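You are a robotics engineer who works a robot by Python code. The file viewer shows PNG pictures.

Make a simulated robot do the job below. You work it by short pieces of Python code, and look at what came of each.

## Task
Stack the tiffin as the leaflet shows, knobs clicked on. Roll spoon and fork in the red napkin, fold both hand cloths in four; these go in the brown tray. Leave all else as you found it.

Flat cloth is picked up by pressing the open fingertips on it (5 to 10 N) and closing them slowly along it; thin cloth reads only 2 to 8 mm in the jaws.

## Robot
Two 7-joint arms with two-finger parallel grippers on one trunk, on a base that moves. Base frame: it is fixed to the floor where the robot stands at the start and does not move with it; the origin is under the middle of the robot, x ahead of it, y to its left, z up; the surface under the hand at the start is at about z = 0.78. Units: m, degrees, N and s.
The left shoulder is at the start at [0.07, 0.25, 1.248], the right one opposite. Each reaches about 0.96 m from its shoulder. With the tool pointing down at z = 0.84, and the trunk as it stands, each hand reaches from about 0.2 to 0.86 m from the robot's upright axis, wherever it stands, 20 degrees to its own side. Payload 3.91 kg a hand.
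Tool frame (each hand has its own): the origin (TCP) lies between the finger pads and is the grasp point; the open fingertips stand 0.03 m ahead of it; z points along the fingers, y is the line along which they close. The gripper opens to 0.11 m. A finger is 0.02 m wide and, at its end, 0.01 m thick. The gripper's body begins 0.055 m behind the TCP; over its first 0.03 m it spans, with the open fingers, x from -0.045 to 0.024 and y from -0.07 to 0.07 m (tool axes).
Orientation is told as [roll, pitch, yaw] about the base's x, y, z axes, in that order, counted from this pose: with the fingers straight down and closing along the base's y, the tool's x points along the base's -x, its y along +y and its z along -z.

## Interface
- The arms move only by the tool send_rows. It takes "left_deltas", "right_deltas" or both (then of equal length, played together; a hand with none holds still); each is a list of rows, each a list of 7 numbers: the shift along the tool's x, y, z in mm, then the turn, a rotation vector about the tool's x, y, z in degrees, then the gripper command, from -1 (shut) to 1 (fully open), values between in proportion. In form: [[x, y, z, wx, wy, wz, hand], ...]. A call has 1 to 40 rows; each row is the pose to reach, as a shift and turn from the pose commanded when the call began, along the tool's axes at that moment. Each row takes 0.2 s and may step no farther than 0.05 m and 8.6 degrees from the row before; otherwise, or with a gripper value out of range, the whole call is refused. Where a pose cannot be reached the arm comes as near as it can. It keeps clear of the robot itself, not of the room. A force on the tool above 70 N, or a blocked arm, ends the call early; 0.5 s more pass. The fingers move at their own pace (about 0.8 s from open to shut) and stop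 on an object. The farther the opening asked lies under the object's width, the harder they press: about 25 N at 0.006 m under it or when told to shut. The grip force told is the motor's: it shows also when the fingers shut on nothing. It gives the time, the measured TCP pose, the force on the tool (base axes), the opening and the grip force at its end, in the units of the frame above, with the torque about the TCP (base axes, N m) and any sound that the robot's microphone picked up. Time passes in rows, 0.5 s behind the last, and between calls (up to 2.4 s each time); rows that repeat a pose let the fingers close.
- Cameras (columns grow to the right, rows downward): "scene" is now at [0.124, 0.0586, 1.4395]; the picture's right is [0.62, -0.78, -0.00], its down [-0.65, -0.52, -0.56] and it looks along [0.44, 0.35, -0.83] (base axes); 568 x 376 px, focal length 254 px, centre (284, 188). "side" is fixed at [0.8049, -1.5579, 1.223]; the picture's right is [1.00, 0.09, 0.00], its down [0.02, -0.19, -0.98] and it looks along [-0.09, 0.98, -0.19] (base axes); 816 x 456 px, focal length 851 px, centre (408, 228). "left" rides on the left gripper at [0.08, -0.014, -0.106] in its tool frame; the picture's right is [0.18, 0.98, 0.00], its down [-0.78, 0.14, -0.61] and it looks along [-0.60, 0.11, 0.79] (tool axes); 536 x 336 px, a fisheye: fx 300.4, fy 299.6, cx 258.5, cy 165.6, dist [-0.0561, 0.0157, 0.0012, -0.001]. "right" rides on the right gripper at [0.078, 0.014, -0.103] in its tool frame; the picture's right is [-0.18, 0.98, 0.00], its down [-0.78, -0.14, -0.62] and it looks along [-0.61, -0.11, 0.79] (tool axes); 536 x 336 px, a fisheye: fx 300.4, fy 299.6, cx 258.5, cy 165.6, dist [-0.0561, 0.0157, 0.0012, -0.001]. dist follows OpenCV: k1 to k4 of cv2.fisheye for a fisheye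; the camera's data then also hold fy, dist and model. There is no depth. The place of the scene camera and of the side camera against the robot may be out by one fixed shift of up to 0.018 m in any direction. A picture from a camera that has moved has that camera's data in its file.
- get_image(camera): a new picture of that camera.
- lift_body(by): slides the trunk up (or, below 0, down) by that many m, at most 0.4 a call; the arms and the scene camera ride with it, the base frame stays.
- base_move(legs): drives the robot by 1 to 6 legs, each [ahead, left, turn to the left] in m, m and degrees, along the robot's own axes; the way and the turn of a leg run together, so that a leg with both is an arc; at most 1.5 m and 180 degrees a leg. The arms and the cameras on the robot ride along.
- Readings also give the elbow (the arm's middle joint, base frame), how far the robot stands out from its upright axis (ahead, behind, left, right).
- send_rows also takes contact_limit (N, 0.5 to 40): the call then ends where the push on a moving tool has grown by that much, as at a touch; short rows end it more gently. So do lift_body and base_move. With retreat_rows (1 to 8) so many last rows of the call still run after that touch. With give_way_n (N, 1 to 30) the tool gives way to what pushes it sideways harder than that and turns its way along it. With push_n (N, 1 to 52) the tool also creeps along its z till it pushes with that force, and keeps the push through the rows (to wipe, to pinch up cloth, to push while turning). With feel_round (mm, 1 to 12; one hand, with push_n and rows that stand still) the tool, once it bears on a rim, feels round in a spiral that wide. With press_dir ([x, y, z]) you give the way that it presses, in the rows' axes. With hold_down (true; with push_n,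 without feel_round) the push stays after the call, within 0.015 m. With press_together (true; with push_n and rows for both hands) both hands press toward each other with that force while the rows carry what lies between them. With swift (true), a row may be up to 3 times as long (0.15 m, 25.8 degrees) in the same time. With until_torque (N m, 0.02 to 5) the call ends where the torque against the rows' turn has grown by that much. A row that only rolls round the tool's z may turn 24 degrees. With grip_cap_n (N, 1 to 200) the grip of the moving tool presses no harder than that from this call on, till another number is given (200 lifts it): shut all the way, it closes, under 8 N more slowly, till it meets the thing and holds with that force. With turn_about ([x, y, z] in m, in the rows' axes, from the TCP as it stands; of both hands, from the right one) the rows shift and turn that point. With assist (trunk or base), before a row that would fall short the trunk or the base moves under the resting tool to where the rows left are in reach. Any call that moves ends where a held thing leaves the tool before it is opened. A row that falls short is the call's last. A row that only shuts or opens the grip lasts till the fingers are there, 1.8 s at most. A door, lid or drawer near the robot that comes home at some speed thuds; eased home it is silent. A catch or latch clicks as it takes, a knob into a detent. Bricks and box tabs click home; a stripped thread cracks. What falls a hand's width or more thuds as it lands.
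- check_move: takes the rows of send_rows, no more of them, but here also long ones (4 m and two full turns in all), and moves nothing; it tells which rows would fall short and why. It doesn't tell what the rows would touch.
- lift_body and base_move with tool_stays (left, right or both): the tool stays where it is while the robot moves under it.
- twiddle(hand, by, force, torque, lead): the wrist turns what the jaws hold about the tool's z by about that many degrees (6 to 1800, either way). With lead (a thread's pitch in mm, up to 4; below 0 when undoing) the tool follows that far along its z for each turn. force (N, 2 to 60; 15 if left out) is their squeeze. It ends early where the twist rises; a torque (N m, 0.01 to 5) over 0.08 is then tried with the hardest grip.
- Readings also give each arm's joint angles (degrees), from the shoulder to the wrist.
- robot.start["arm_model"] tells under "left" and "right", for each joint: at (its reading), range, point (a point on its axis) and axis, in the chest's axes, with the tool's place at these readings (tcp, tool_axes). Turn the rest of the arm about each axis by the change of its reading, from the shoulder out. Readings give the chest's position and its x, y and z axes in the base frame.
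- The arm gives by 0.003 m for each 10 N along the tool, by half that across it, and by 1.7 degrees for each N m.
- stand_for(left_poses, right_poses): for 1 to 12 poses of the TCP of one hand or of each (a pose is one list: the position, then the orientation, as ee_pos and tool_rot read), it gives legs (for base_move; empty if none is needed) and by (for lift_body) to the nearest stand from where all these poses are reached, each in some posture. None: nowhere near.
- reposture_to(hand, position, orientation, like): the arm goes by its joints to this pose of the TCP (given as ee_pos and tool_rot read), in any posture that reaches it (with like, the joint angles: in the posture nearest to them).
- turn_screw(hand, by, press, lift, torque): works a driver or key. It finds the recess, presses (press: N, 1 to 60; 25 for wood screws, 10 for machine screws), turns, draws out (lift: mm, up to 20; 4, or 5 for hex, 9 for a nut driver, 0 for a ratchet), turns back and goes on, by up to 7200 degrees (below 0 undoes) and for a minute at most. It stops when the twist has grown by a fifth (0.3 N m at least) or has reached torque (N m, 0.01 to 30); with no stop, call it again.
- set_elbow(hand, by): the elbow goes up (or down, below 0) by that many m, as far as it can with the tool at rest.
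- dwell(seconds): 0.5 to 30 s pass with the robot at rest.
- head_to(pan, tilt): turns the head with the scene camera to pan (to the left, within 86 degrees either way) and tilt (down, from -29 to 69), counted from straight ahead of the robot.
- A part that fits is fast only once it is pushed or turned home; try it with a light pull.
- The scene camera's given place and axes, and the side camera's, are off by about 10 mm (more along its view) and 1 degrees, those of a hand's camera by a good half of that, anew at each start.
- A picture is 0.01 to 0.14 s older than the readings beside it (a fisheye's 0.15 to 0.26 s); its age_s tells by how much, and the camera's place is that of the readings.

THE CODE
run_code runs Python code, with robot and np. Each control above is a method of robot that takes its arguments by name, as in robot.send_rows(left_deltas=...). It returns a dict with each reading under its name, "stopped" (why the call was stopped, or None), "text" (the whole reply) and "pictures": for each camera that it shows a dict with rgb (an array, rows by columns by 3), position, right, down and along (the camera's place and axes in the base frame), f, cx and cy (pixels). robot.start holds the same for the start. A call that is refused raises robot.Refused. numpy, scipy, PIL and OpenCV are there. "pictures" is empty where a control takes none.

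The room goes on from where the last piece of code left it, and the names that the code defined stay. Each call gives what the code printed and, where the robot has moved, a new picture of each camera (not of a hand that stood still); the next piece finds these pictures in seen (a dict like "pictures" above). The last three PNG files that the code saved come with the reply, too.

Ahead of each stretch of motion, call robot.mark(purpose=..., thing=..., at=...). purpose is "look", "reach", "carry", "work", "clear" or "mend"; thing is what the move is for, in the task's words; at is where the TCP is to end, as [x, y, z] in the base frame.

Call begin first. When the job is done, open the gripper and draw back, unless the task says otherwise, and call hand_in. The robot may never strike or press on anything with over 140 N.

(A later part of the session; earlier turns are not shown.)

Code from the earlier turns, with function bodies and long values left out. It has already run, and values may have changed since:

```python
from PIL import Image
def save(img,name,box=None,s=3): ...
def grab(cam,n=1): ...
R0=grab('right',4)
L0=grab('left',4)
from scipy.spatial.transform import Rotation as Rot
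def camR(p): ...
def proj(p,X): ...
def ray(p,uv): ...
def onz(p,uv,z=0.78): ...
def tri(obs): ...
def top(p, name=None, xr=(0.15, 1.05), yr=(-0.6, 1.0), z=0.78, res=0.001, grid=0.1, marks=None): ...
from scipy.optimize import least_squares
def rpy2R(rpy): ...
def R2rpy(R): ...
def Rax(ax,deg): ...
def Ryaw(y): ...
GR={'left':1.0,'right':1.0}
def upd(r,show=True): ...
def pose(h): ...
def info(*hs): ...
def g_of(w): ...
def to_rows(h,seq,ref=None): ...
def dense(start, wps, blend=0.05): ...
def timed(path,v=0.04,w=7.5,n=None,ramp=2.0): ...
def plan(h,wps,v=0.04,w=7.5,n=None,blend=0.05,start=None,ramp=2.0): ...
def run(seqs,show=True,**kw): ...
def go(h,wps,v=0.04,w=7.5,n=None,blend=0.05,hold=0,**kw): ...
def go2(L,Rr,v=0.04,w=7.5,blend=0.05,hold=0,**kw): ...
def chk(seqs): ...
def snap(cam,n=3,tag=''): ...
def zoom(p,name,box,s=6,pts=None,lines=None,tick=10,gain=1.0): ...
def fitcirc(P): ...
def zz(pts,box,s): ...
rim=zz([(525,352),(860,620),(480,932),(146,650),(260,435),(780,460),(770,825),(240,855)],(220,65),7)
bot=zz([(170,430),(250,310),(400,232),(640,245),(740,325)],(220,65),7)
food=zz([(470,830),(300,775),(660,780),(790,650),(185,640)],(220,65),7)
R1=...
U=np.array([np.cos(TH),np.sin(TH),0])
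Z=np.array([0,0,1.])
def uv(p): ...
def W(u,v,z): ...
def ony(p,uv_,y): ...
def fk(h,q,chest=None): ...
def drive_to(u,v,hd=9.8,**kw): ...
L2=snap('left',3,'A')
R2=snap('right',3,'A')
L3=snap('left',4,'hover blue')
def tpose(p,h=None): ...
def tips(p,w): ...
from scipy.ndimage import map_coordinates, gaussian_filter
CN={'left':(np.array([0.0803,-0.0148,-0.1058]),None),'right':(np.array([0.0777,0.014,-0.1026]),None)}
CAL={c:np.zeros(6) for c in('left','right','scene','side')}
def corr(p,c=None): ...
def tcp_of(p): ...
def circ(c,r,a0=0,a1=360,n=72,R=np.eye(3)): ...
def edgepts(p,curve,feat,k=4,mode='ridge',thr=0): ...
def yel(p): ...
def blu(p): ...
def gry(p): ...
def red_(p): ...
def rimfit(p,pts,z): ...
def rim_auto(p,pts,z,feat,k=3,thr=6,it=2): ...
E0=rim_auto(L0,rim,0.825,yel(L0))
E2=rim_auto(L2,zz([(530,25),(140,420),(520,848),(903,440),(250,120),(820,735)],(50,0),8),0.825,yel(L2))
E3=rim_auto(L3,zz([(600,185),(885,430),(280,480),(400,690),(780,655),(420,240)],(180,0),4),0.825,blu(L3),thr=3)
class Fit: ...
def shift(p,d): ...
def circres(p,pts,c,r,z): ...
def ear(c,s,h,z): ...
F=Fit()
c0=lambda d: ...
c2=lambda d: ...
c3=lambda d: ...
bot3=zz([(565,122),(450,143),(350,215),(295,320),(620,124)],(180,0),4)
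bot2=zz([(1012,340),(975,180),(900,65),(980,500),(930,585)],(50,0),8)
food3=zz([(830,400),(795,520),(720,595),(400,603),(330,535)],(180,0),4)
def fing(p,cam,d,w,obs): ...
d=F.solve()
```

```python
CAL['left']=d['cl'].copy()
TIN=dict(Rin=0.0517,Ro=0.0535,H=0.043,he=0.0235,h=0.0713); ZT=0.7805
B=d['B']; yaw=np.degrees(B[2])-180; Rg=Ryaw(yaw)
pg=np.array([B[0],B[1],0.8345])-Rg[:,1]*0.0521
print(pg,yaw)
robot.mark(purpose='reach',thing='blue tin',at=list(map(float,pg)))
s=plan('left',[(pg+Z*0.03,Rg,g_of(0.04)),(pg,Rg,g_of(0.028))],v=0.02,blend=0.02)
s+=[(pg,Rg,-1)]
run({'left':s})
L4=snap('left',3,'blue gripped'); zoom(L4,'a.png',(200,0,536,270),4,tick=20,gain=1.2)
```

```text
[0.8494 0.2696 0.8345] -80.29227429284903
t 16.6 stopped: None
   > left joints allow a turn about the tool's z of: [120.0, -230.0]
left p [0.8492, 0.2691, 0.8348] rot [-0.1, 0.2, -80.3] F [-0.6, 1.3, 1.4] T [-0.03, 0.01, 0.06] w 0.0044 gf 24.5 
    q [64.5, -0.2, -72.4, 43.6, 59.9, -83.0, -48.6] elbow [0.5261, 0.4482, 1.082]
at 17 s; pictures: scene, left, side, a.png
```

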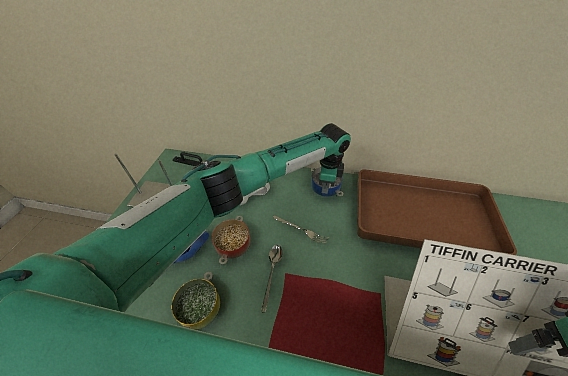

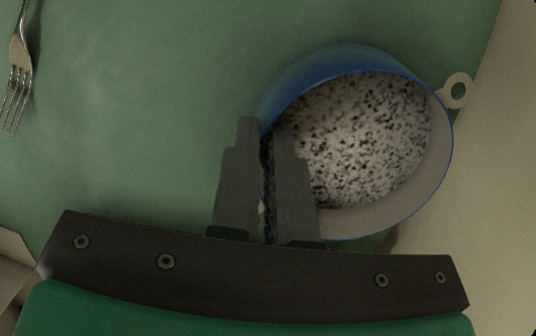

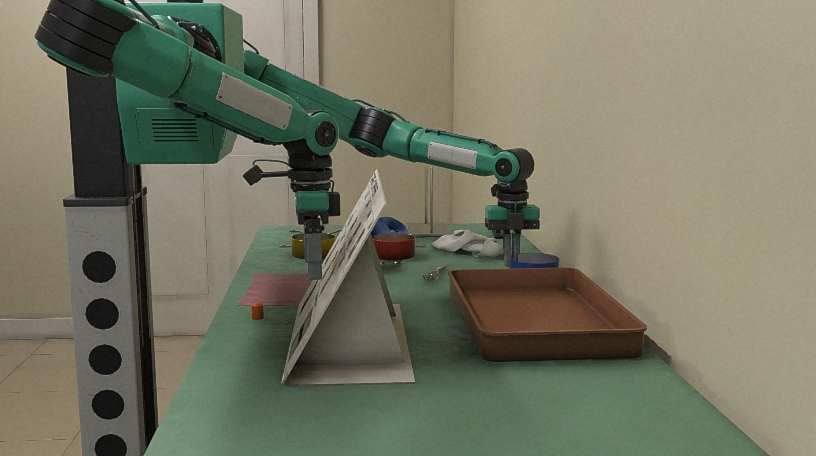

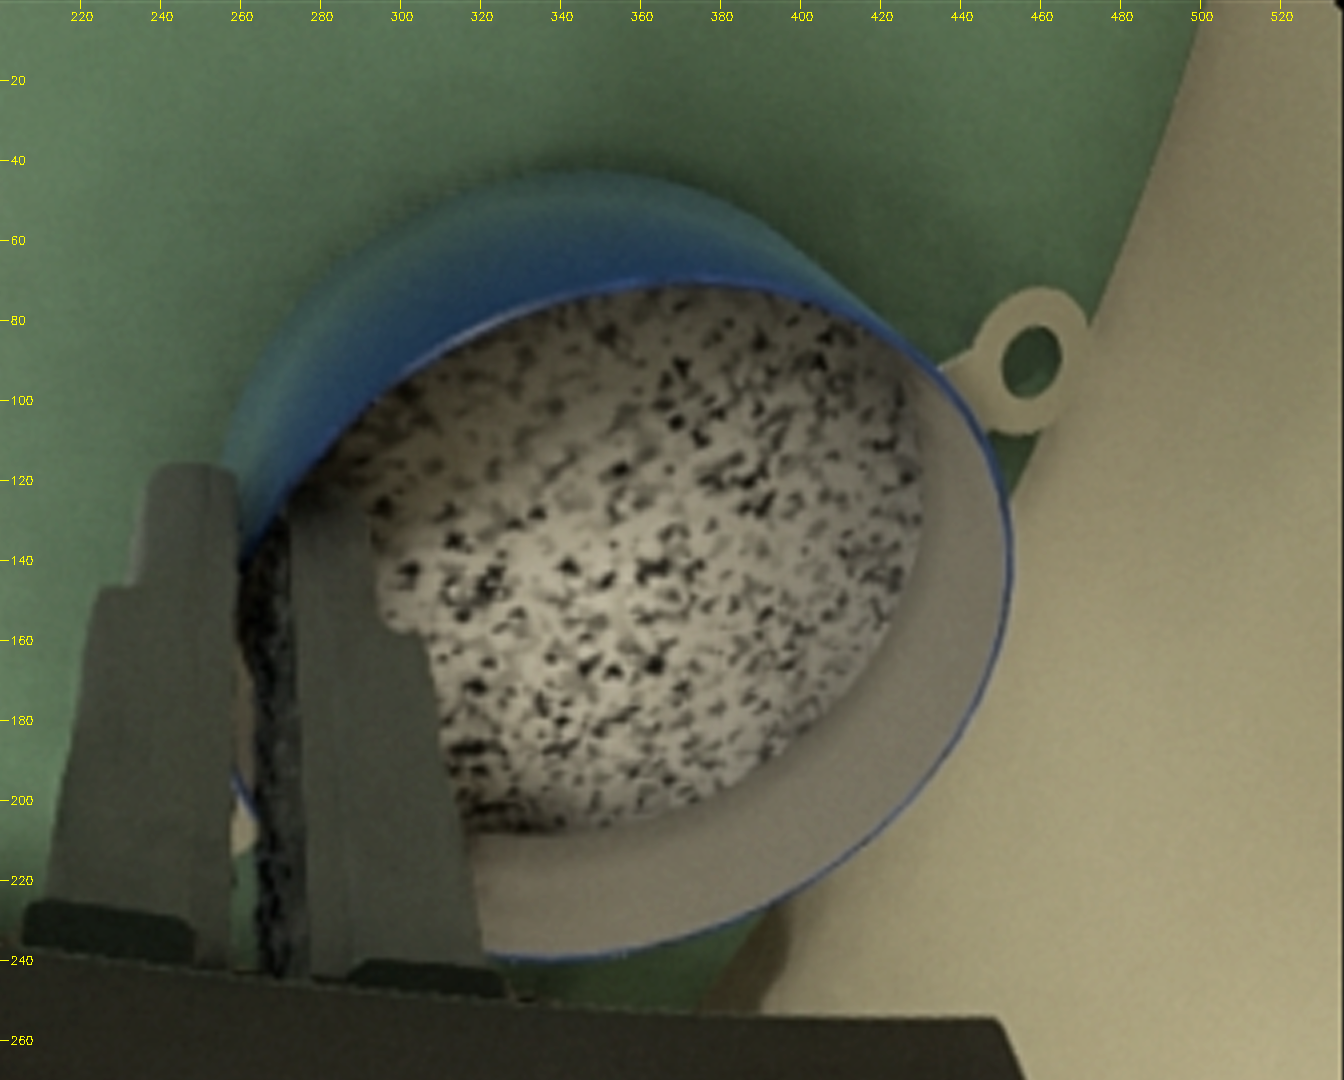

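```python
def tin_in_hand(p,feat,rimpts,earuv,thr=3,show=None,extra=None):
    cam=corr(p); t,R=tcp_of(p)
    # camera in tool frame
    q=dict(cam); q['position']=R.T@(cam['position']-t); A=camR(cam)@R; q['right'],q['down'],q['along']=A
    def model(x):
        Rt=Rot.from_rotvec([x[3],x[4],0]).as_matrix()@Rax([0,0,1],np.degrees(x[5])); return x[:3],Rt
    def rr(x,pts):
        c,Rt=model(x); dd=ray(q,pts); o=q['position']; n=Rt[:,2]; P=o+dd*(((c-o)@n)/(dd@n))[:,None]
        return (np.linalg.norm(P-c,axis=1)-TIN['Rin'])
    def earp(x,s=1): c,Rt=model(x); return c+Rt@np.array([s*TIN['h'],0,TIN['H']-TIN['he']])
    def res(x,pts): 
        r=[rr(x,pts)/0.0003,(proj(q,earp(x))-earuv)/0.4,x[3:5]/0.05]
        if extra is not None: r.append((proj(q,earp(x,-1))-extra)/1.0)
        return np.concatenate(r)
    x=np.array([0,0.052,0.011,0,0,0.]); pts=np.asarray(rimpts,float)
    e=onz(q,np.array(earuv,float),0.03); x[5]=np.arctan2(e[1]-0.052,e[0])
    for it in range(3):
        f=least_squares(res,x,args=(pts,),loss='soft_l1',x_scale=0.002); x=f.x; c,Rt=model(x)
        pts=edgepts(q,circ(c,TIN['Rin'],n=120,R=Rt),feat,3,'up',thr); 
        if it>0: pts=pts[np.abs(rr(x,pts))<0.0006]
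    f=least_squares(res,x,args=(pts,),loss='soft_l1',x_scale=0.002); x=f.x; c,Rt=model(x)
    print('rim centre(tool)',c,'tilt x,y',np.degrees(x[3:5]),'ear angle',np.degrees(x[5]),'n',len(pts),'rms mm',1000*rr(x,pts).std(),'ear res',proj(q,earp(x))-earuv)
    print(' ears(tool)',earp(x),earp(x,-1))
    if show: zoom(p,show,(200,0,536,270),4,tick=20,gain=1.2,pts=pts,lines=[proj(q,circ(earp(x,s),r_,R=Rt)) for s in(1,-1) for r_ in(0.0053,0.011)]+[proj(q,circ(c+Rt[:,2]*TIN['H'],TIN['Ro'],R=Rt))])
    return dict(c=c,R=Rt,e1=earp(x),e2=earp(x,-1))
L5=snap('left',3,'blue gripped 2')
print(np.abs(L5['rgb'].astype(float)-L4['rgb']).mean())
T=tin_in_hand(L5,blu(L5),zz([(700,283),(1005,560),(560,955),(400,385),(870,835),(930,370)],(200,0),4),(457.9,90.4),show='a.png')
t,R=tcp_of(L5); print(t+R@T['c'],uv(t+R@T['e1']))
```

```text
1.7923644426676144
rim centre(tool) [0.0011 0.0499 0.0112] tilt x,y [ 0.363  -0.3113] ear angle 44.63649068232647 n 93 rms mm 0.12752854827819934 ear res [ 0.2088 -0.0469]
 ears(tool) [0.0518 0.0999 0.0313] [-0.0497 -0.0003  0.0301]
[0.8982 0.2775 0.8234] [0.9824 0.1711 0.8034]
at 17 s; pictures: a.png
```

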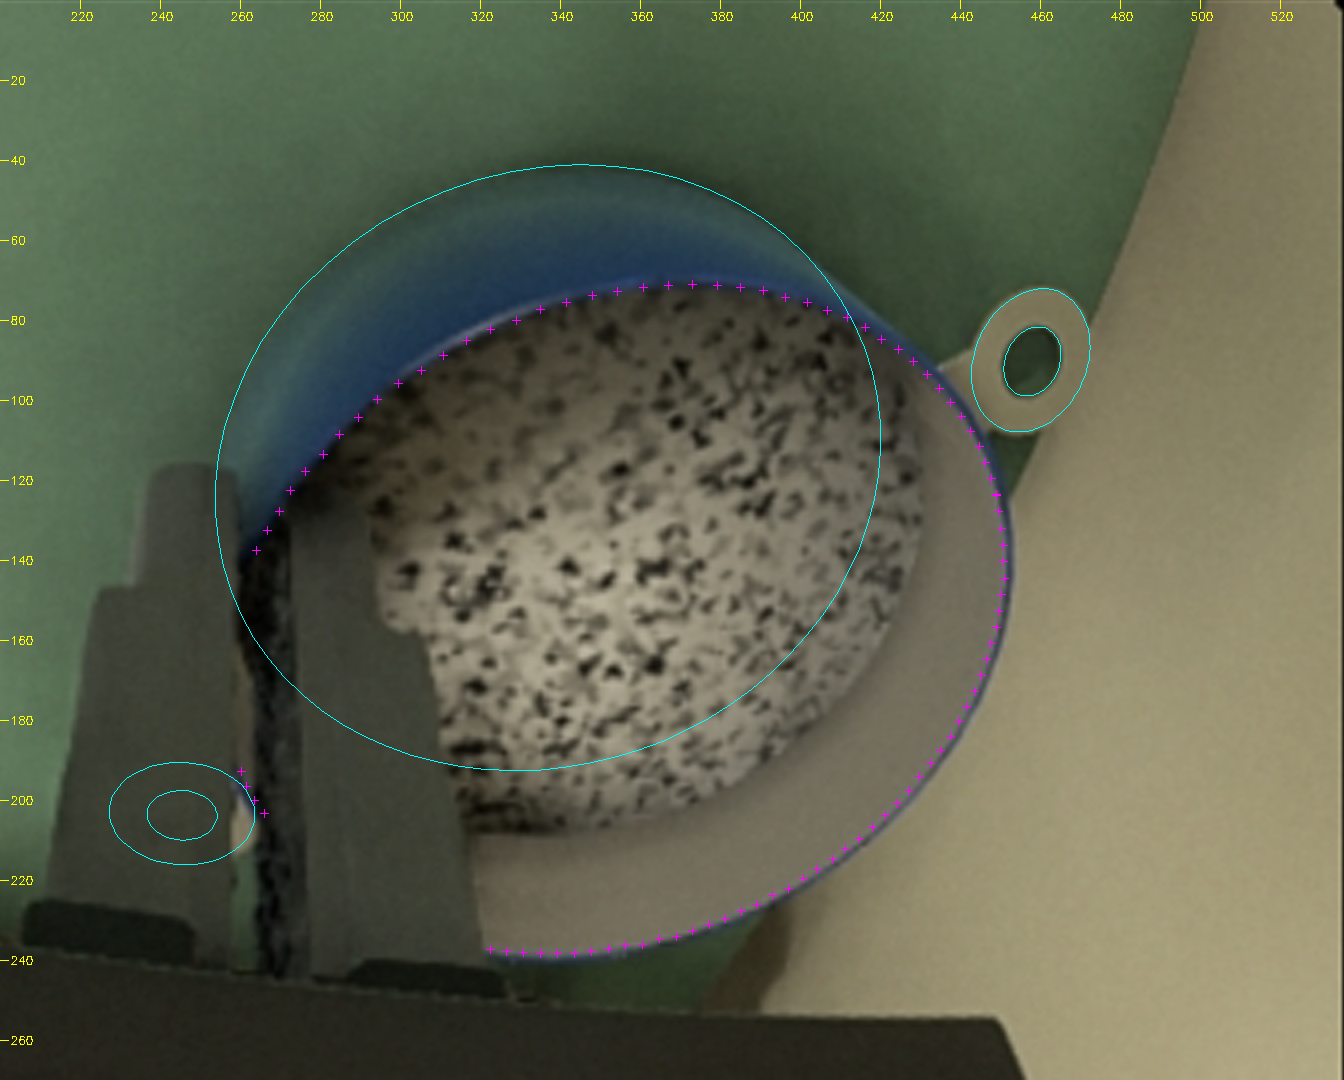

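```python
t,R=pose('left'); cB=t+R@T['c']; y0=R2rpy(R)[2]
def arc(c,y0,y1,r,z,g,n=6): return [(np.r_[(c-Ryaw(y)[:,1]*r)[:2],z],Ryaw(y),g,0) for y in np.linspace(y0,y1,n)[1:]]
y1=y0-45
w=arc(cB,y0,y1,0.0505,0.8355,g_of(0.026))
robot.mark(purpose='mend',thing='blue tin',at=list(map(float,w[-1][0])))
s=[(t,R,g_of(0.026))]*2+plan('left',w,v=0.02,w=7,start=(t,R,g_of(0.026)))
chk({'left':s})
run({'left':s})
L6=snap('left',2,'blue regrip open')
p_,R_=w[-1][0],w[-1][1]
run({'left':[(p_,R_,-1)]*2},grip_cap_n=7)
L7=snap('left',3,'blue regripped')
zoom(L6,'a.png',(200,0,536,270),3,tick=20,gain=1.2);zoom(L7,'b.png',(200,0,536,270),4,tick=20,gain=1.2)
```

```text
every row is in reach
t 19.5 stopped: None
   > left joints allow a turn about the tool's z of: [70.0, -280.0]
left p [0.8564, 0.3082, 0.8345] rot [0.1, 0.0, -125.5] F [0.1, -0.2, 0.0] T [0.02, 0.01, 0.0] w 0.0264 gf 0.0 
    q [66.3, 3.4, -75.9, 43.9, 64.6, -81.0, -96.0] elbow [0.5259, 0.4728, 1.0911]
t 20.3 stopped: None
   > left joints allow a turn about the tool's z of: [70.0, -280.0]
left p [0.8577, 0.3079, 0.8356] rot [-0.1, 0.0, -125.0] F [-0.1, 0.1, 0.0] T [-0.01, -0.02, 0.0] w 0.0144 gf 0.0 
    q [66.4, 3.0, -75.8, 43.2, 64.7, -81.2, -95.9] elbow [0.527, 0.471, 1.092]
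at 21 s; pictures: scene, left, side, a.png, b.png
```

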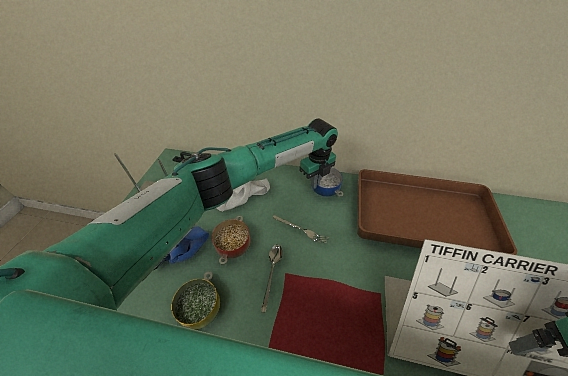

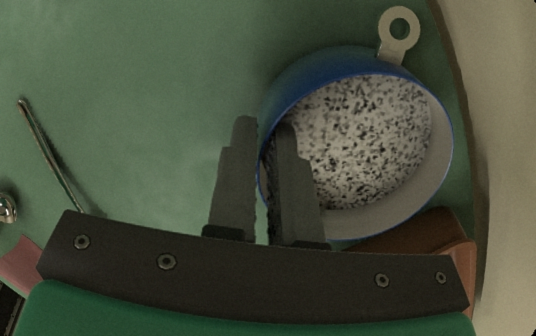

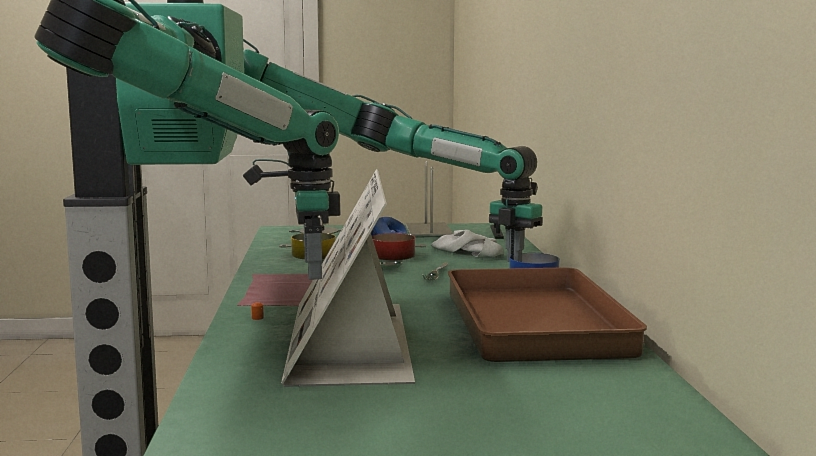

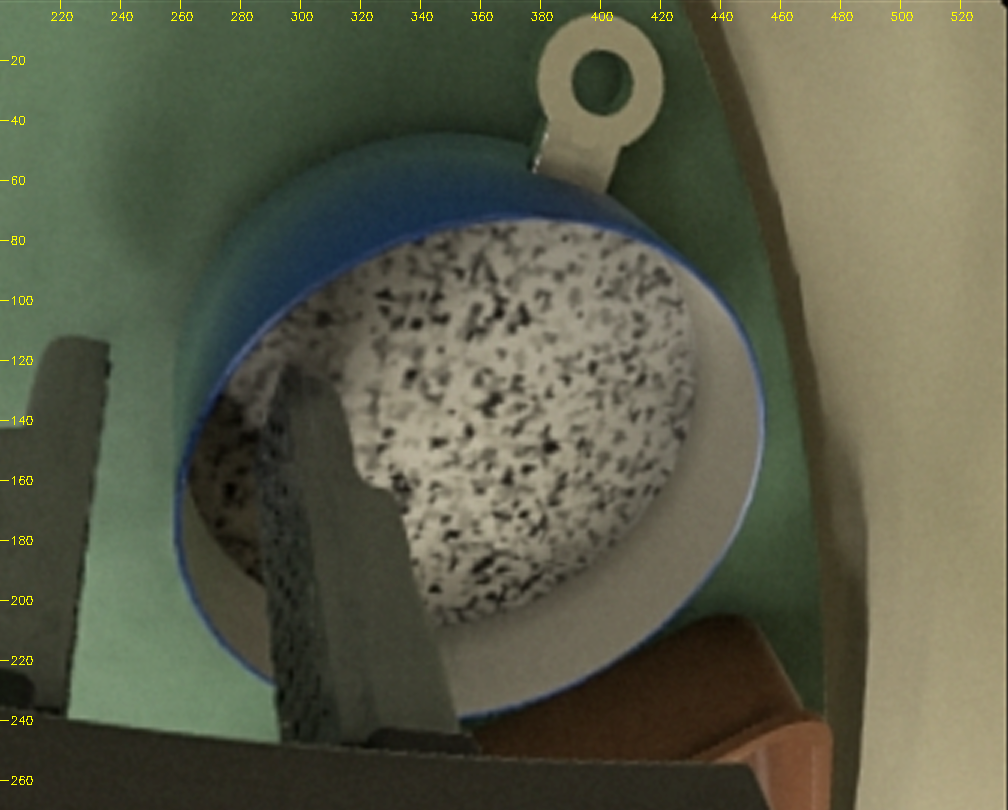

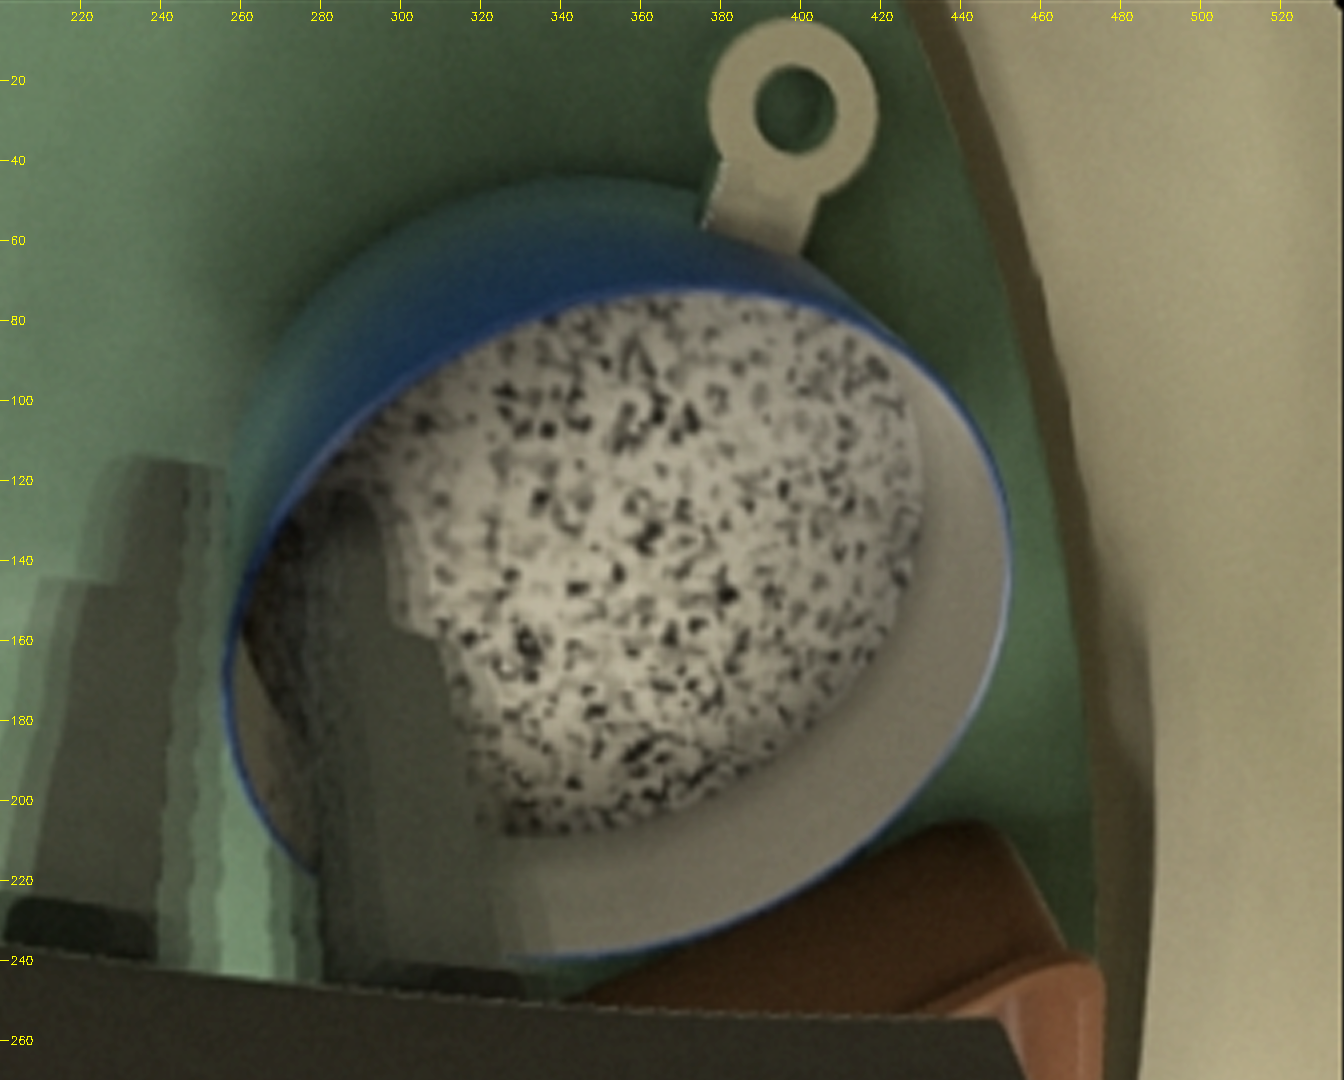

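```python
ims=[]
for i in range(6):
    p=grab('left',1); ims.append(p['rgb'][0:270,200:536])
r=robot.get_image(camera='left'); print({k:v for k,v in r.items() if k!='pictures'})
Image.fromarray(np.vstack([np.hstack(ims[:3]),np.hstack(ims[3:])])).resize((1512,810)).save('a.png')
```

```text
{'stopped': None, 'text': 'taken', 'taken': ''}
at 21 s; pictures: a.png
```

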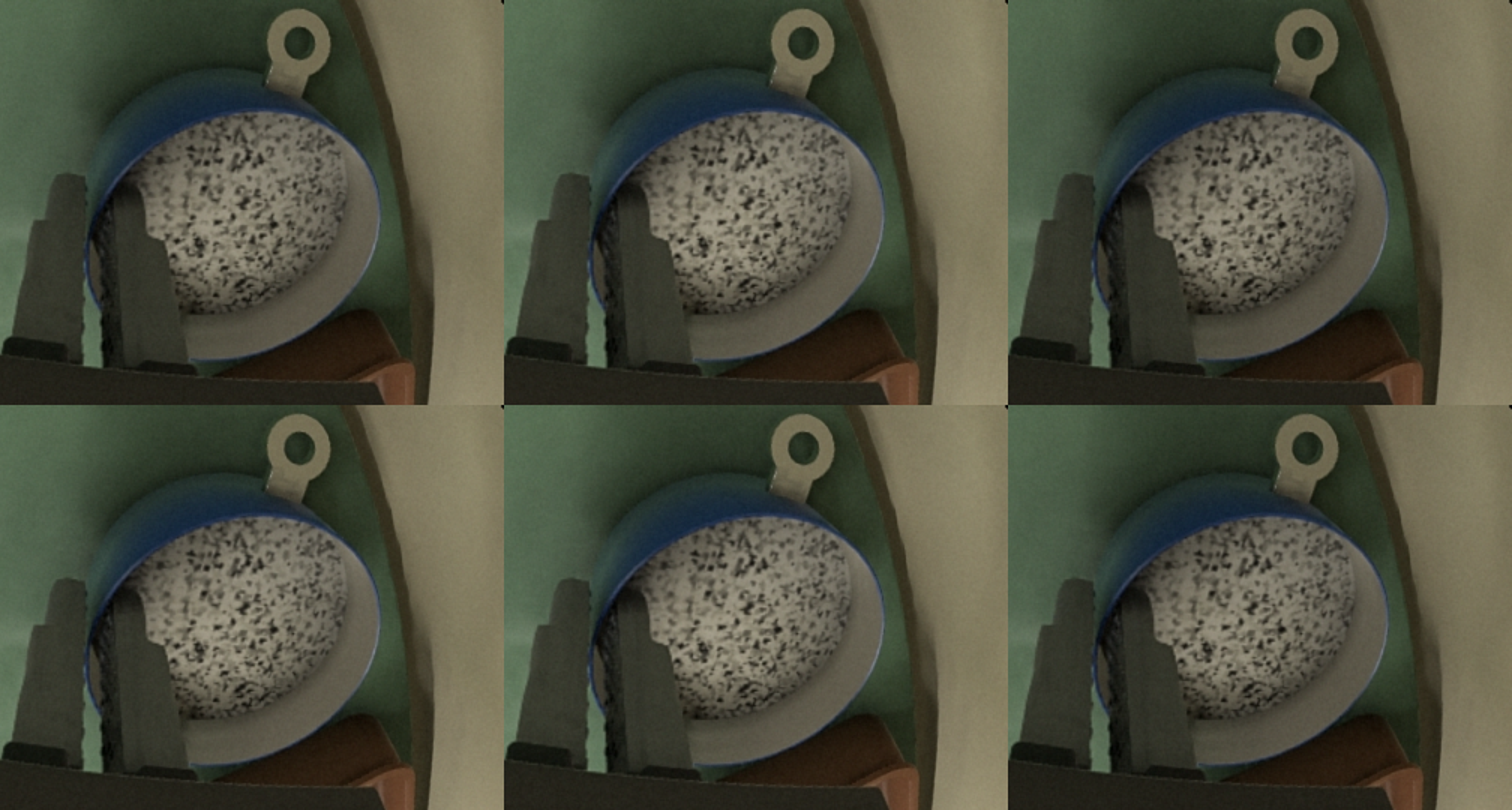

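```python
def hold(h,g=None,n=1,**kw):
    if g is not None: GR[h]=g
    r=upd(robot.send_rows(**{h+'_deltas':[[0,0,0,0,0,0,GR[h]]]*n},**kw)); info(h); return r
hold('left',-1,1,grip_cap_n=12)
L7=snap('left',1,'blue regripped')
zoom(L7,'a.png',(200,0,536,270),3,tick=20,gain=1.2)
```

```text
t 21.8 stopped: None
   > left joints allow a turn about the tool's z of: [70.0, -280.0]
left p [0.8567, 0.308, 0.8357] rot [0.0, -0.2, -125.0] F [0.1, 0.0, -0.1] T [0.05, 0.02, -0.01] w 0.0028 gf 11.8 
    q [66.4, 3.3, -75.6, 43.6, 64.7, -81.3, -95.8] elbow [0.5269, 0.472, 1.0921]
at 22 s; pictures: scene, side, a.png
```

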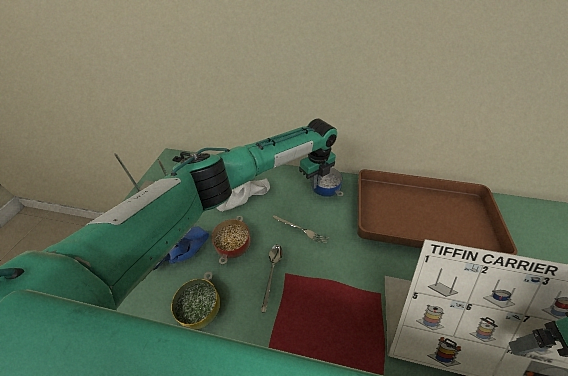

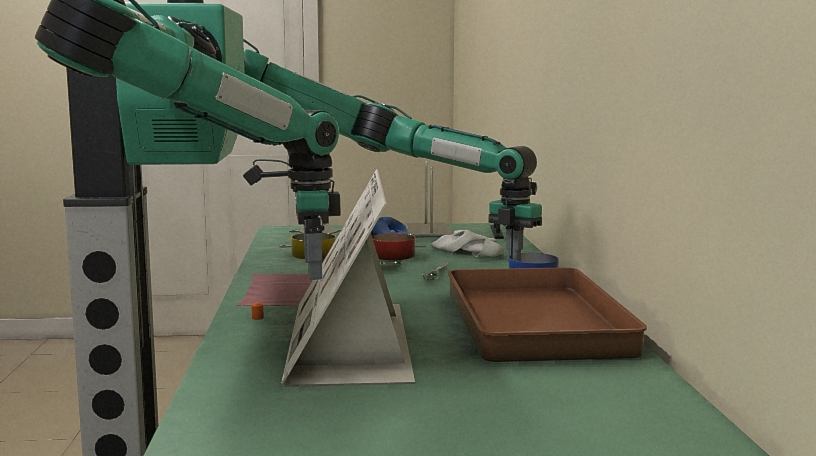

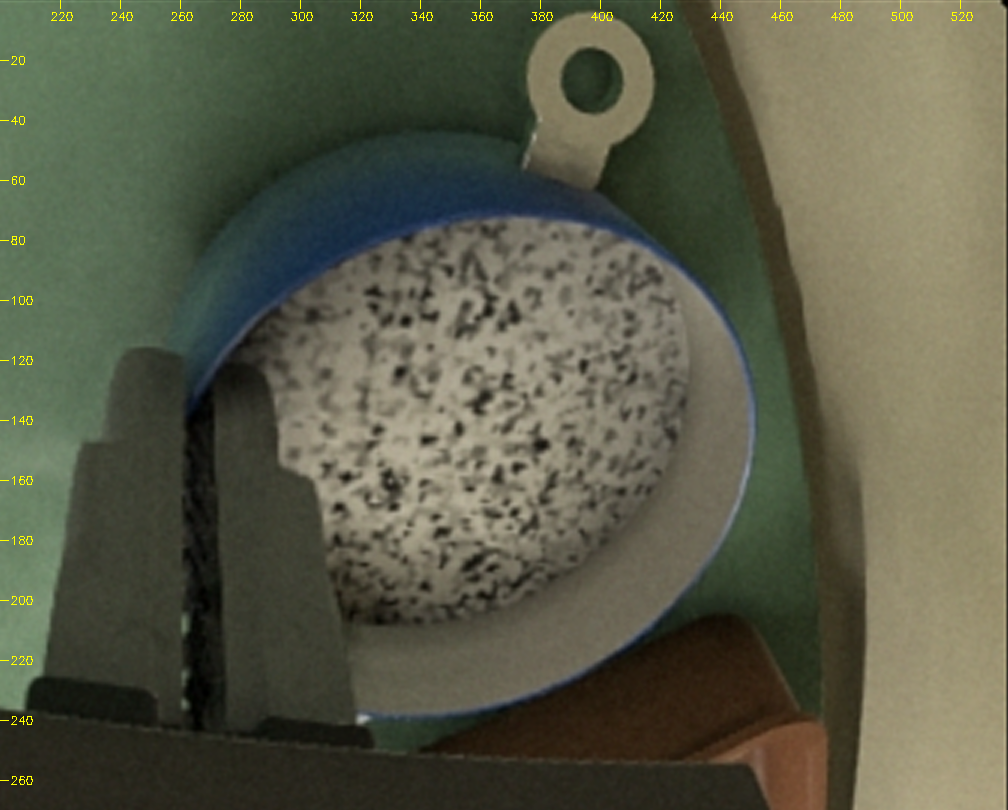

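```python
t,R=pose('left')
robot.mark(purpose='carry',thing='blue tin',at=list(map(float,W(0.715,0.70,0.84))))
s=[(t,R,-1)]+plan('left',[(t+Z*0.035,R,-1)],v=0.012)
run({'left':s},grip_cap_n=22)
L8=snap('left',1,'blue lifted'); L8=snap('left',3,'blue lifted')
zoom(L8,'a.png',(200,0,536,270),3,tick=20,gain=1.2)
```

```text
t 23.4 stopped: None
   > left joints allow a turn about the tool's z of: [80.0, -280.0]
left p [0.8566, 0.3078, 0.8718] rot [0.0, 0.0, -125.0] F [-0.2, -0.1, -2.6] T [0.09, 0.08, -0.01] w 0.0026 gf 25.0 
    q [68.9, 5.2, -76.3, 48.2, 66.7, -84.1, -93.3] elbow [0.5301, 0.486, 1.109]
at 23 s; pictures: scene, left, side, a.png
```

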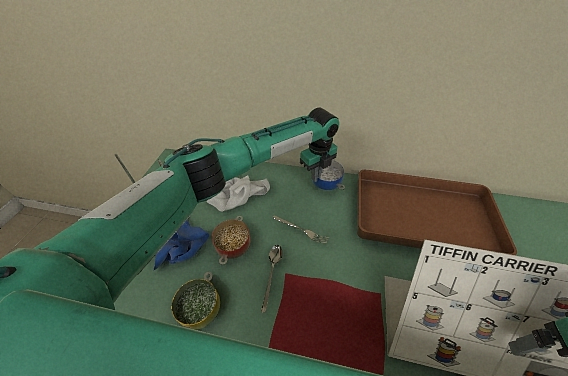

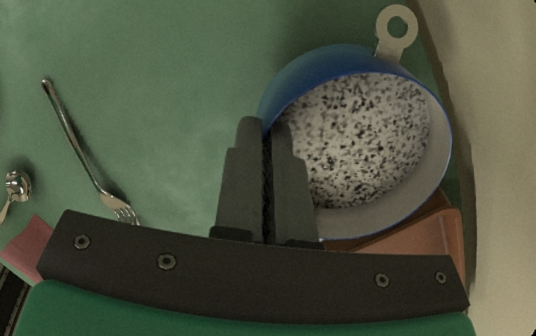

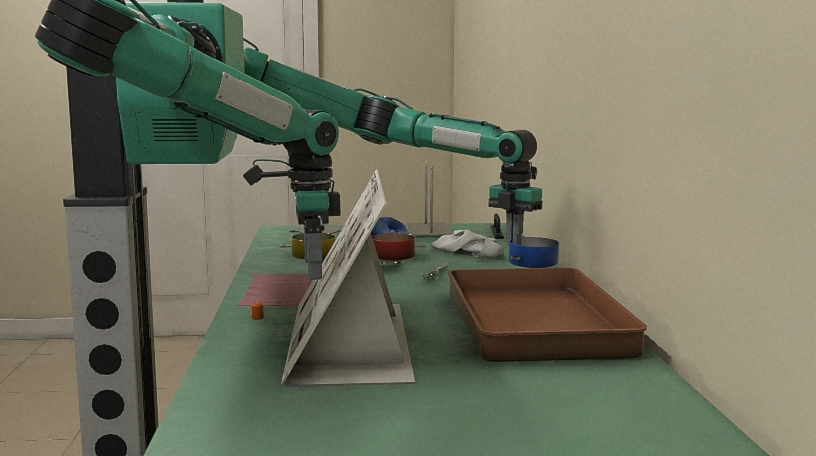

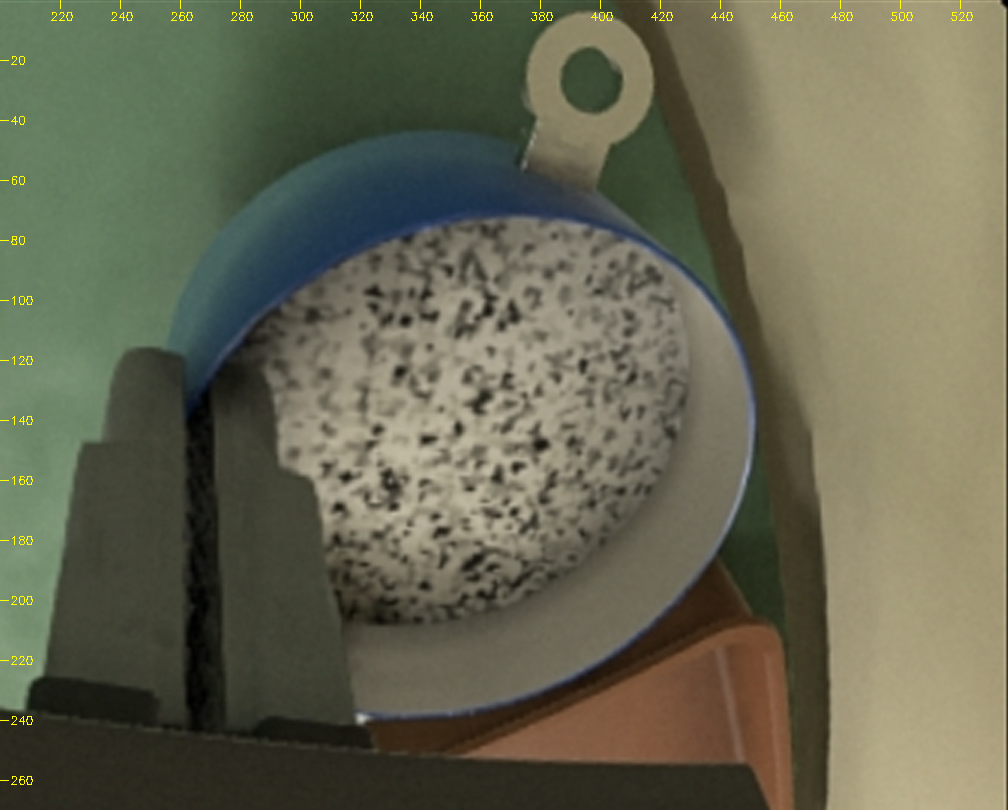

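```python
T=tin_in_hand(L8,blu(L8),zz([(520,216),(752,420),(420,715),(280,297),(650,630),(690,275)],(200,0),3),(397.2,26.5),show='a.png')
t,R=pose('left')
pc=W(0.56,0.425,1.025)
s=plan('left',[(t+Z*0.07-U*0.03,None,-1),(pc,Ryaw(-80),-1)],v=0.035,w=6,blend=0.08,ramp=3)
r=chk({'left':s})
if 'fall short' not in r['text']:
    run({'left':s})
    drive_to(0.165,0.42,10.0)
    info()
    L9=snap('left',4,'pre frame'); S4=snap('scene',4,'B'); D4=snap('side',4,'B'); R4=snap('right',3,'B')
    zoom(L9,'b.png',(300,0,536,270),5,tick=20,gain=1.2)
```

```text
rim centre(tool) [0.0002 0.0501 0.0123] tilt x,y [0.2872 0.0052] ear angle -0.043945394916017635 n 88 rms mm 0.12226855424388966 ear res [ 0.151  -0.8845]
 ears(tool) [0.0716 0.0499 0.0318] [-0.071   0.05    0.0319]
every row is in reach
t 27.6 stopped: None
   > left joints allow a turn about the tool's z of: [140.0, -200.0]
left p [0.4796, 0.5155, 1.0239] rot [0.0, -0.1, -80.0] F [0.1, -0.1, -2.3] T [0.0, 0.15, 0.0] w 0.0026 gf 25.0 
    q [56.1, 69.4, -58.6, 134.9, 81.3, -97.2, -28.4] elbow [0.233, 0.791, 1.1699]
t 30.1 stopped: None
robot uv [0.163  0.4264 0.    ] 10.3 stands out [0.46, 0.29, 0.7, 0.72]
left p [0.4321, 0.8147, 1.0231] rot [0.0, -0.2, -79.9] F [-0.5, -0.3, -2.4] T [0.02, 0.07, 0.01] w 0.0026 gf 25.0 
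    q [56.0, 69.4, -58.6, 134.8, 81.3, -97.2, -28.4] elbow [0.186, 1.0899, 1.1699]
right p [0.4734, 0.066, 0.9405] rot [0.0, -0.3, 14.9] F [0.3, 0.3, 0.2] T [-0.04, 0.04, 0.0] w 0.11 gf 0.0 
    q [51.2, 99.1, -78.8, 136.2, -106.5, 66.9, -143.8] elbow [0.2419, -0.186, 1.2788]
at 30 s; pictures: scene, right, left, side, a.png, b.png
```

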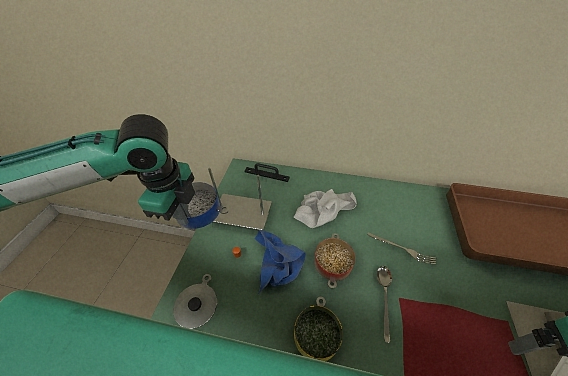

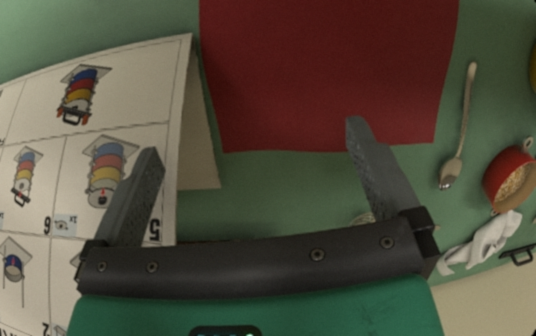

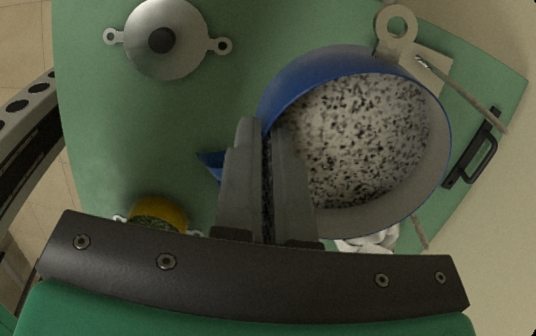

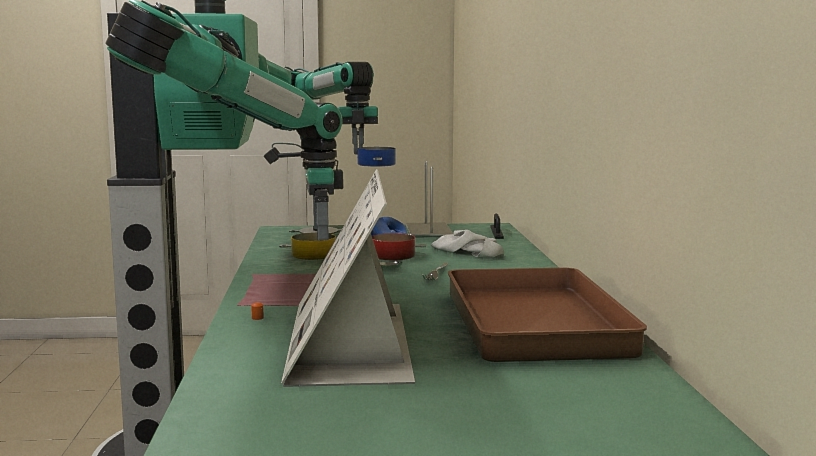

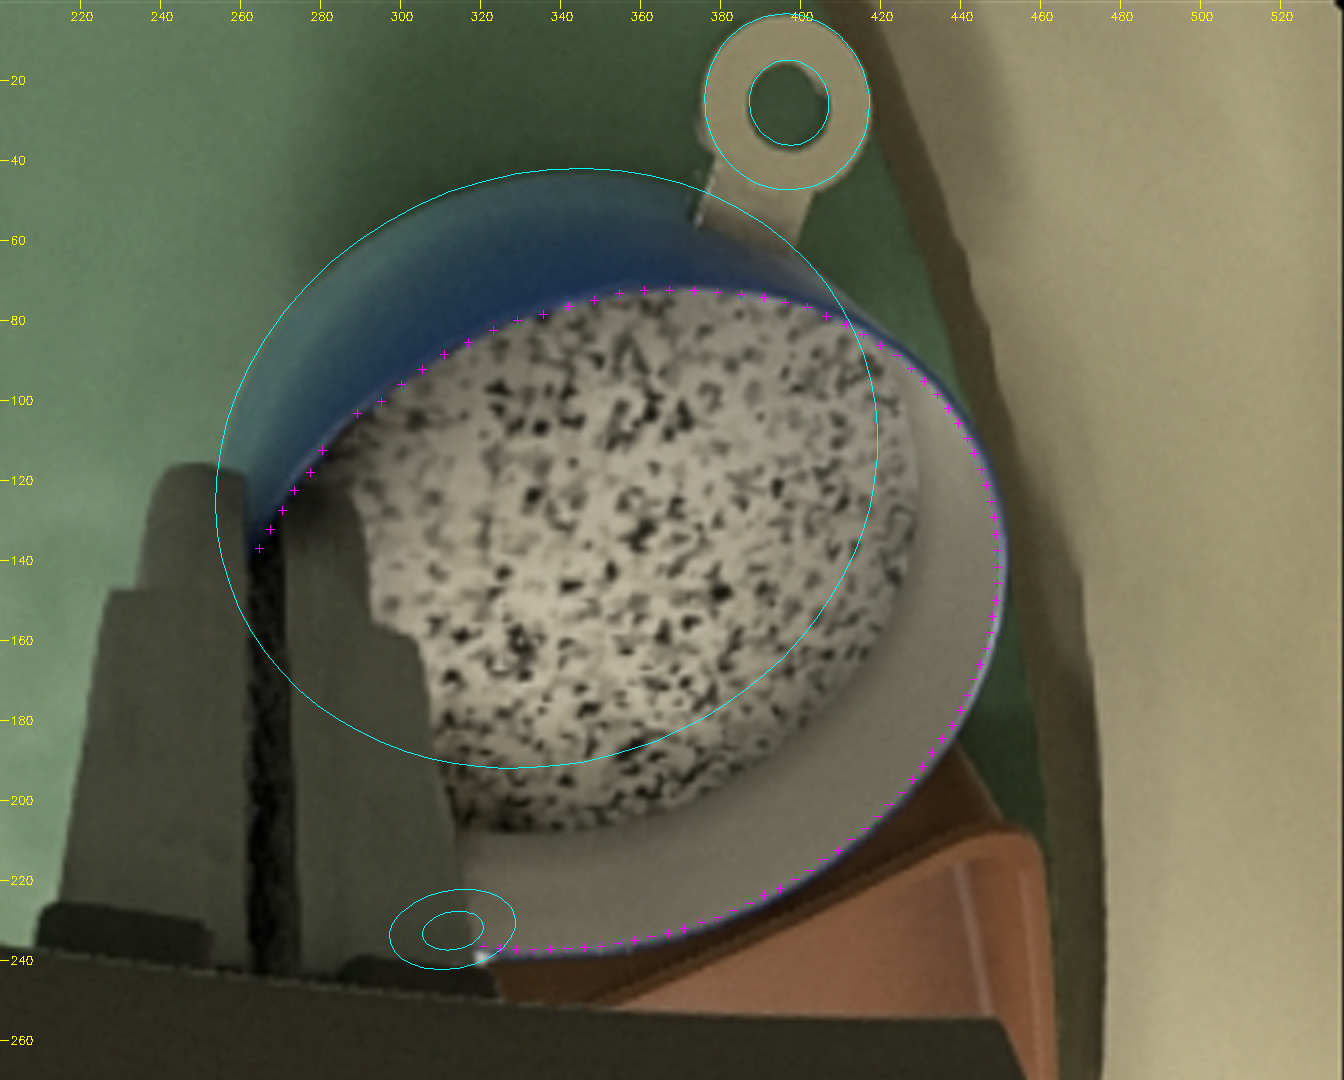

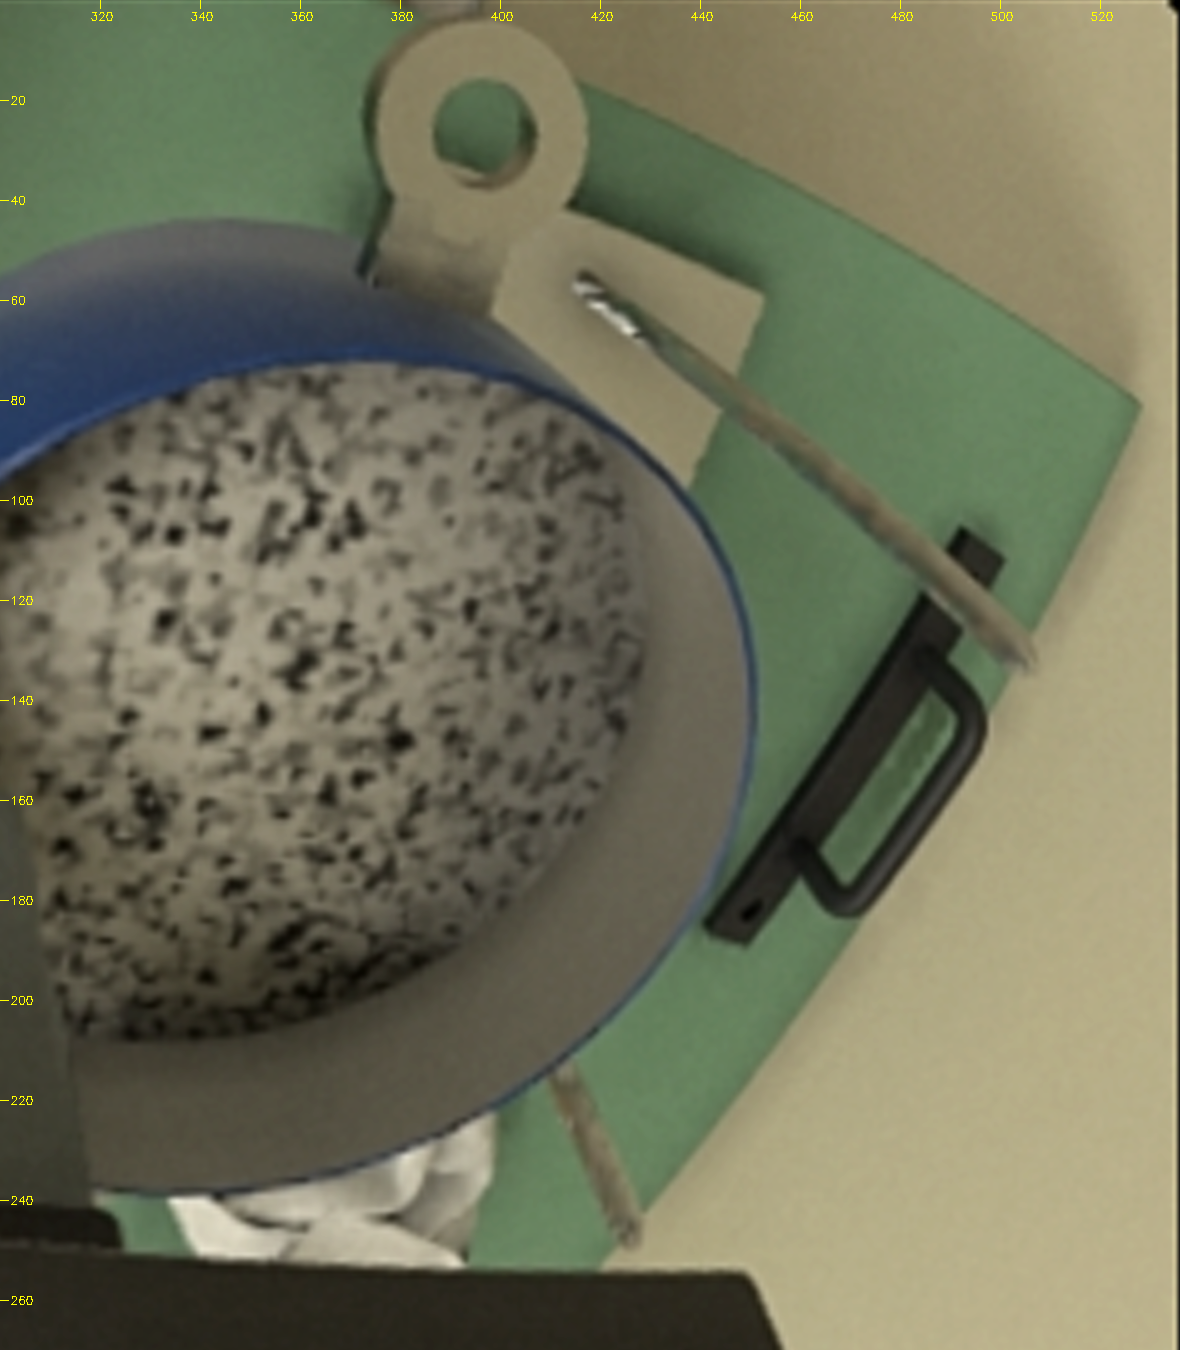

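```python
c9=corr(L9)
zoom(L9,'a.png',(480,110,520,150),20,tick=5,gain=1.2); zoom(L9,'b.png',(405,215,445,255),20,tick=5,gain=1.2)
zoom(D4,'c.png',(345,135,455,245),9,tick=10)
for z in (0.784,0.787): print('foot',onz(c9,(416.7,56),z))
for z in (0.955,0.96,0.965,0.97):
    a=onz(c9,(506.3,133.2),z); b=onz(c9,(426.8,249.3),z); print(z,a,b,np.linalg.norm(a-b),np.degrees(np.arctan2(*(a-b)[1::-1])))
print('plate far edge',onz(c9,[(452.8,59),(438.5,96)],0.786),'left edge',onz(c9,[(414,42),(452.8,59)],0.786))
print('lid',onz(c9,[(109.3,36),(223.3,45.5)],0.785))
print('table corner',uv(onz(c9,(528,81),ZT)))
print('handle bar',uv(onz(c9,[(492.5,105.5),(500.5,112),(449,189),(440.8,185.5)],0.787)))
```

```text
foot [0.6183 0.8784 0.784 ]
foot [0.6164 0.8785 0.787 ]
0.955 [0.636  0.8775 0.955 ] [0.6646 0.7234 0.955 ] 0.15674082674574205 100.52821549189937
0.96 [0.629  0.8778 0.96  ] [0.6567 0.7283 0.96  ] 0.15202440771363895 100.5282154918994
0.965 [0.622  0.8781 0.965 ] [0.6489 0.7333 0.965 ] 0.14730798868153583 100.52821549189937
0.97 [0.615  0.8785 0.97  ] [0.641  0.7383 0.97  ] 0.14259156964943281 100.52821549189939
plate far edge [[0.671  0.9048 0.786 ]
 [0.6828 0.8474 0.786 ]] left edge [[0.6035 0.8926 0.786 ]
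 [0.671  0.9048 0.786 ]]
lid [[0.2515 0.7655 0.785 ]
 [0.3944 0.791  0.785 ]]
table corner [1.0036 0.8096 0.7805]
handle bar [[0.9327 0.7398 0.787 ]
 [0.96   0.736  0.787 ]
 [0.9429 0.5649 0.787 ]
 [0.9172 0.5694 0.787 ]]
at 30 s; pictures: a.png, b.png, c.png
```

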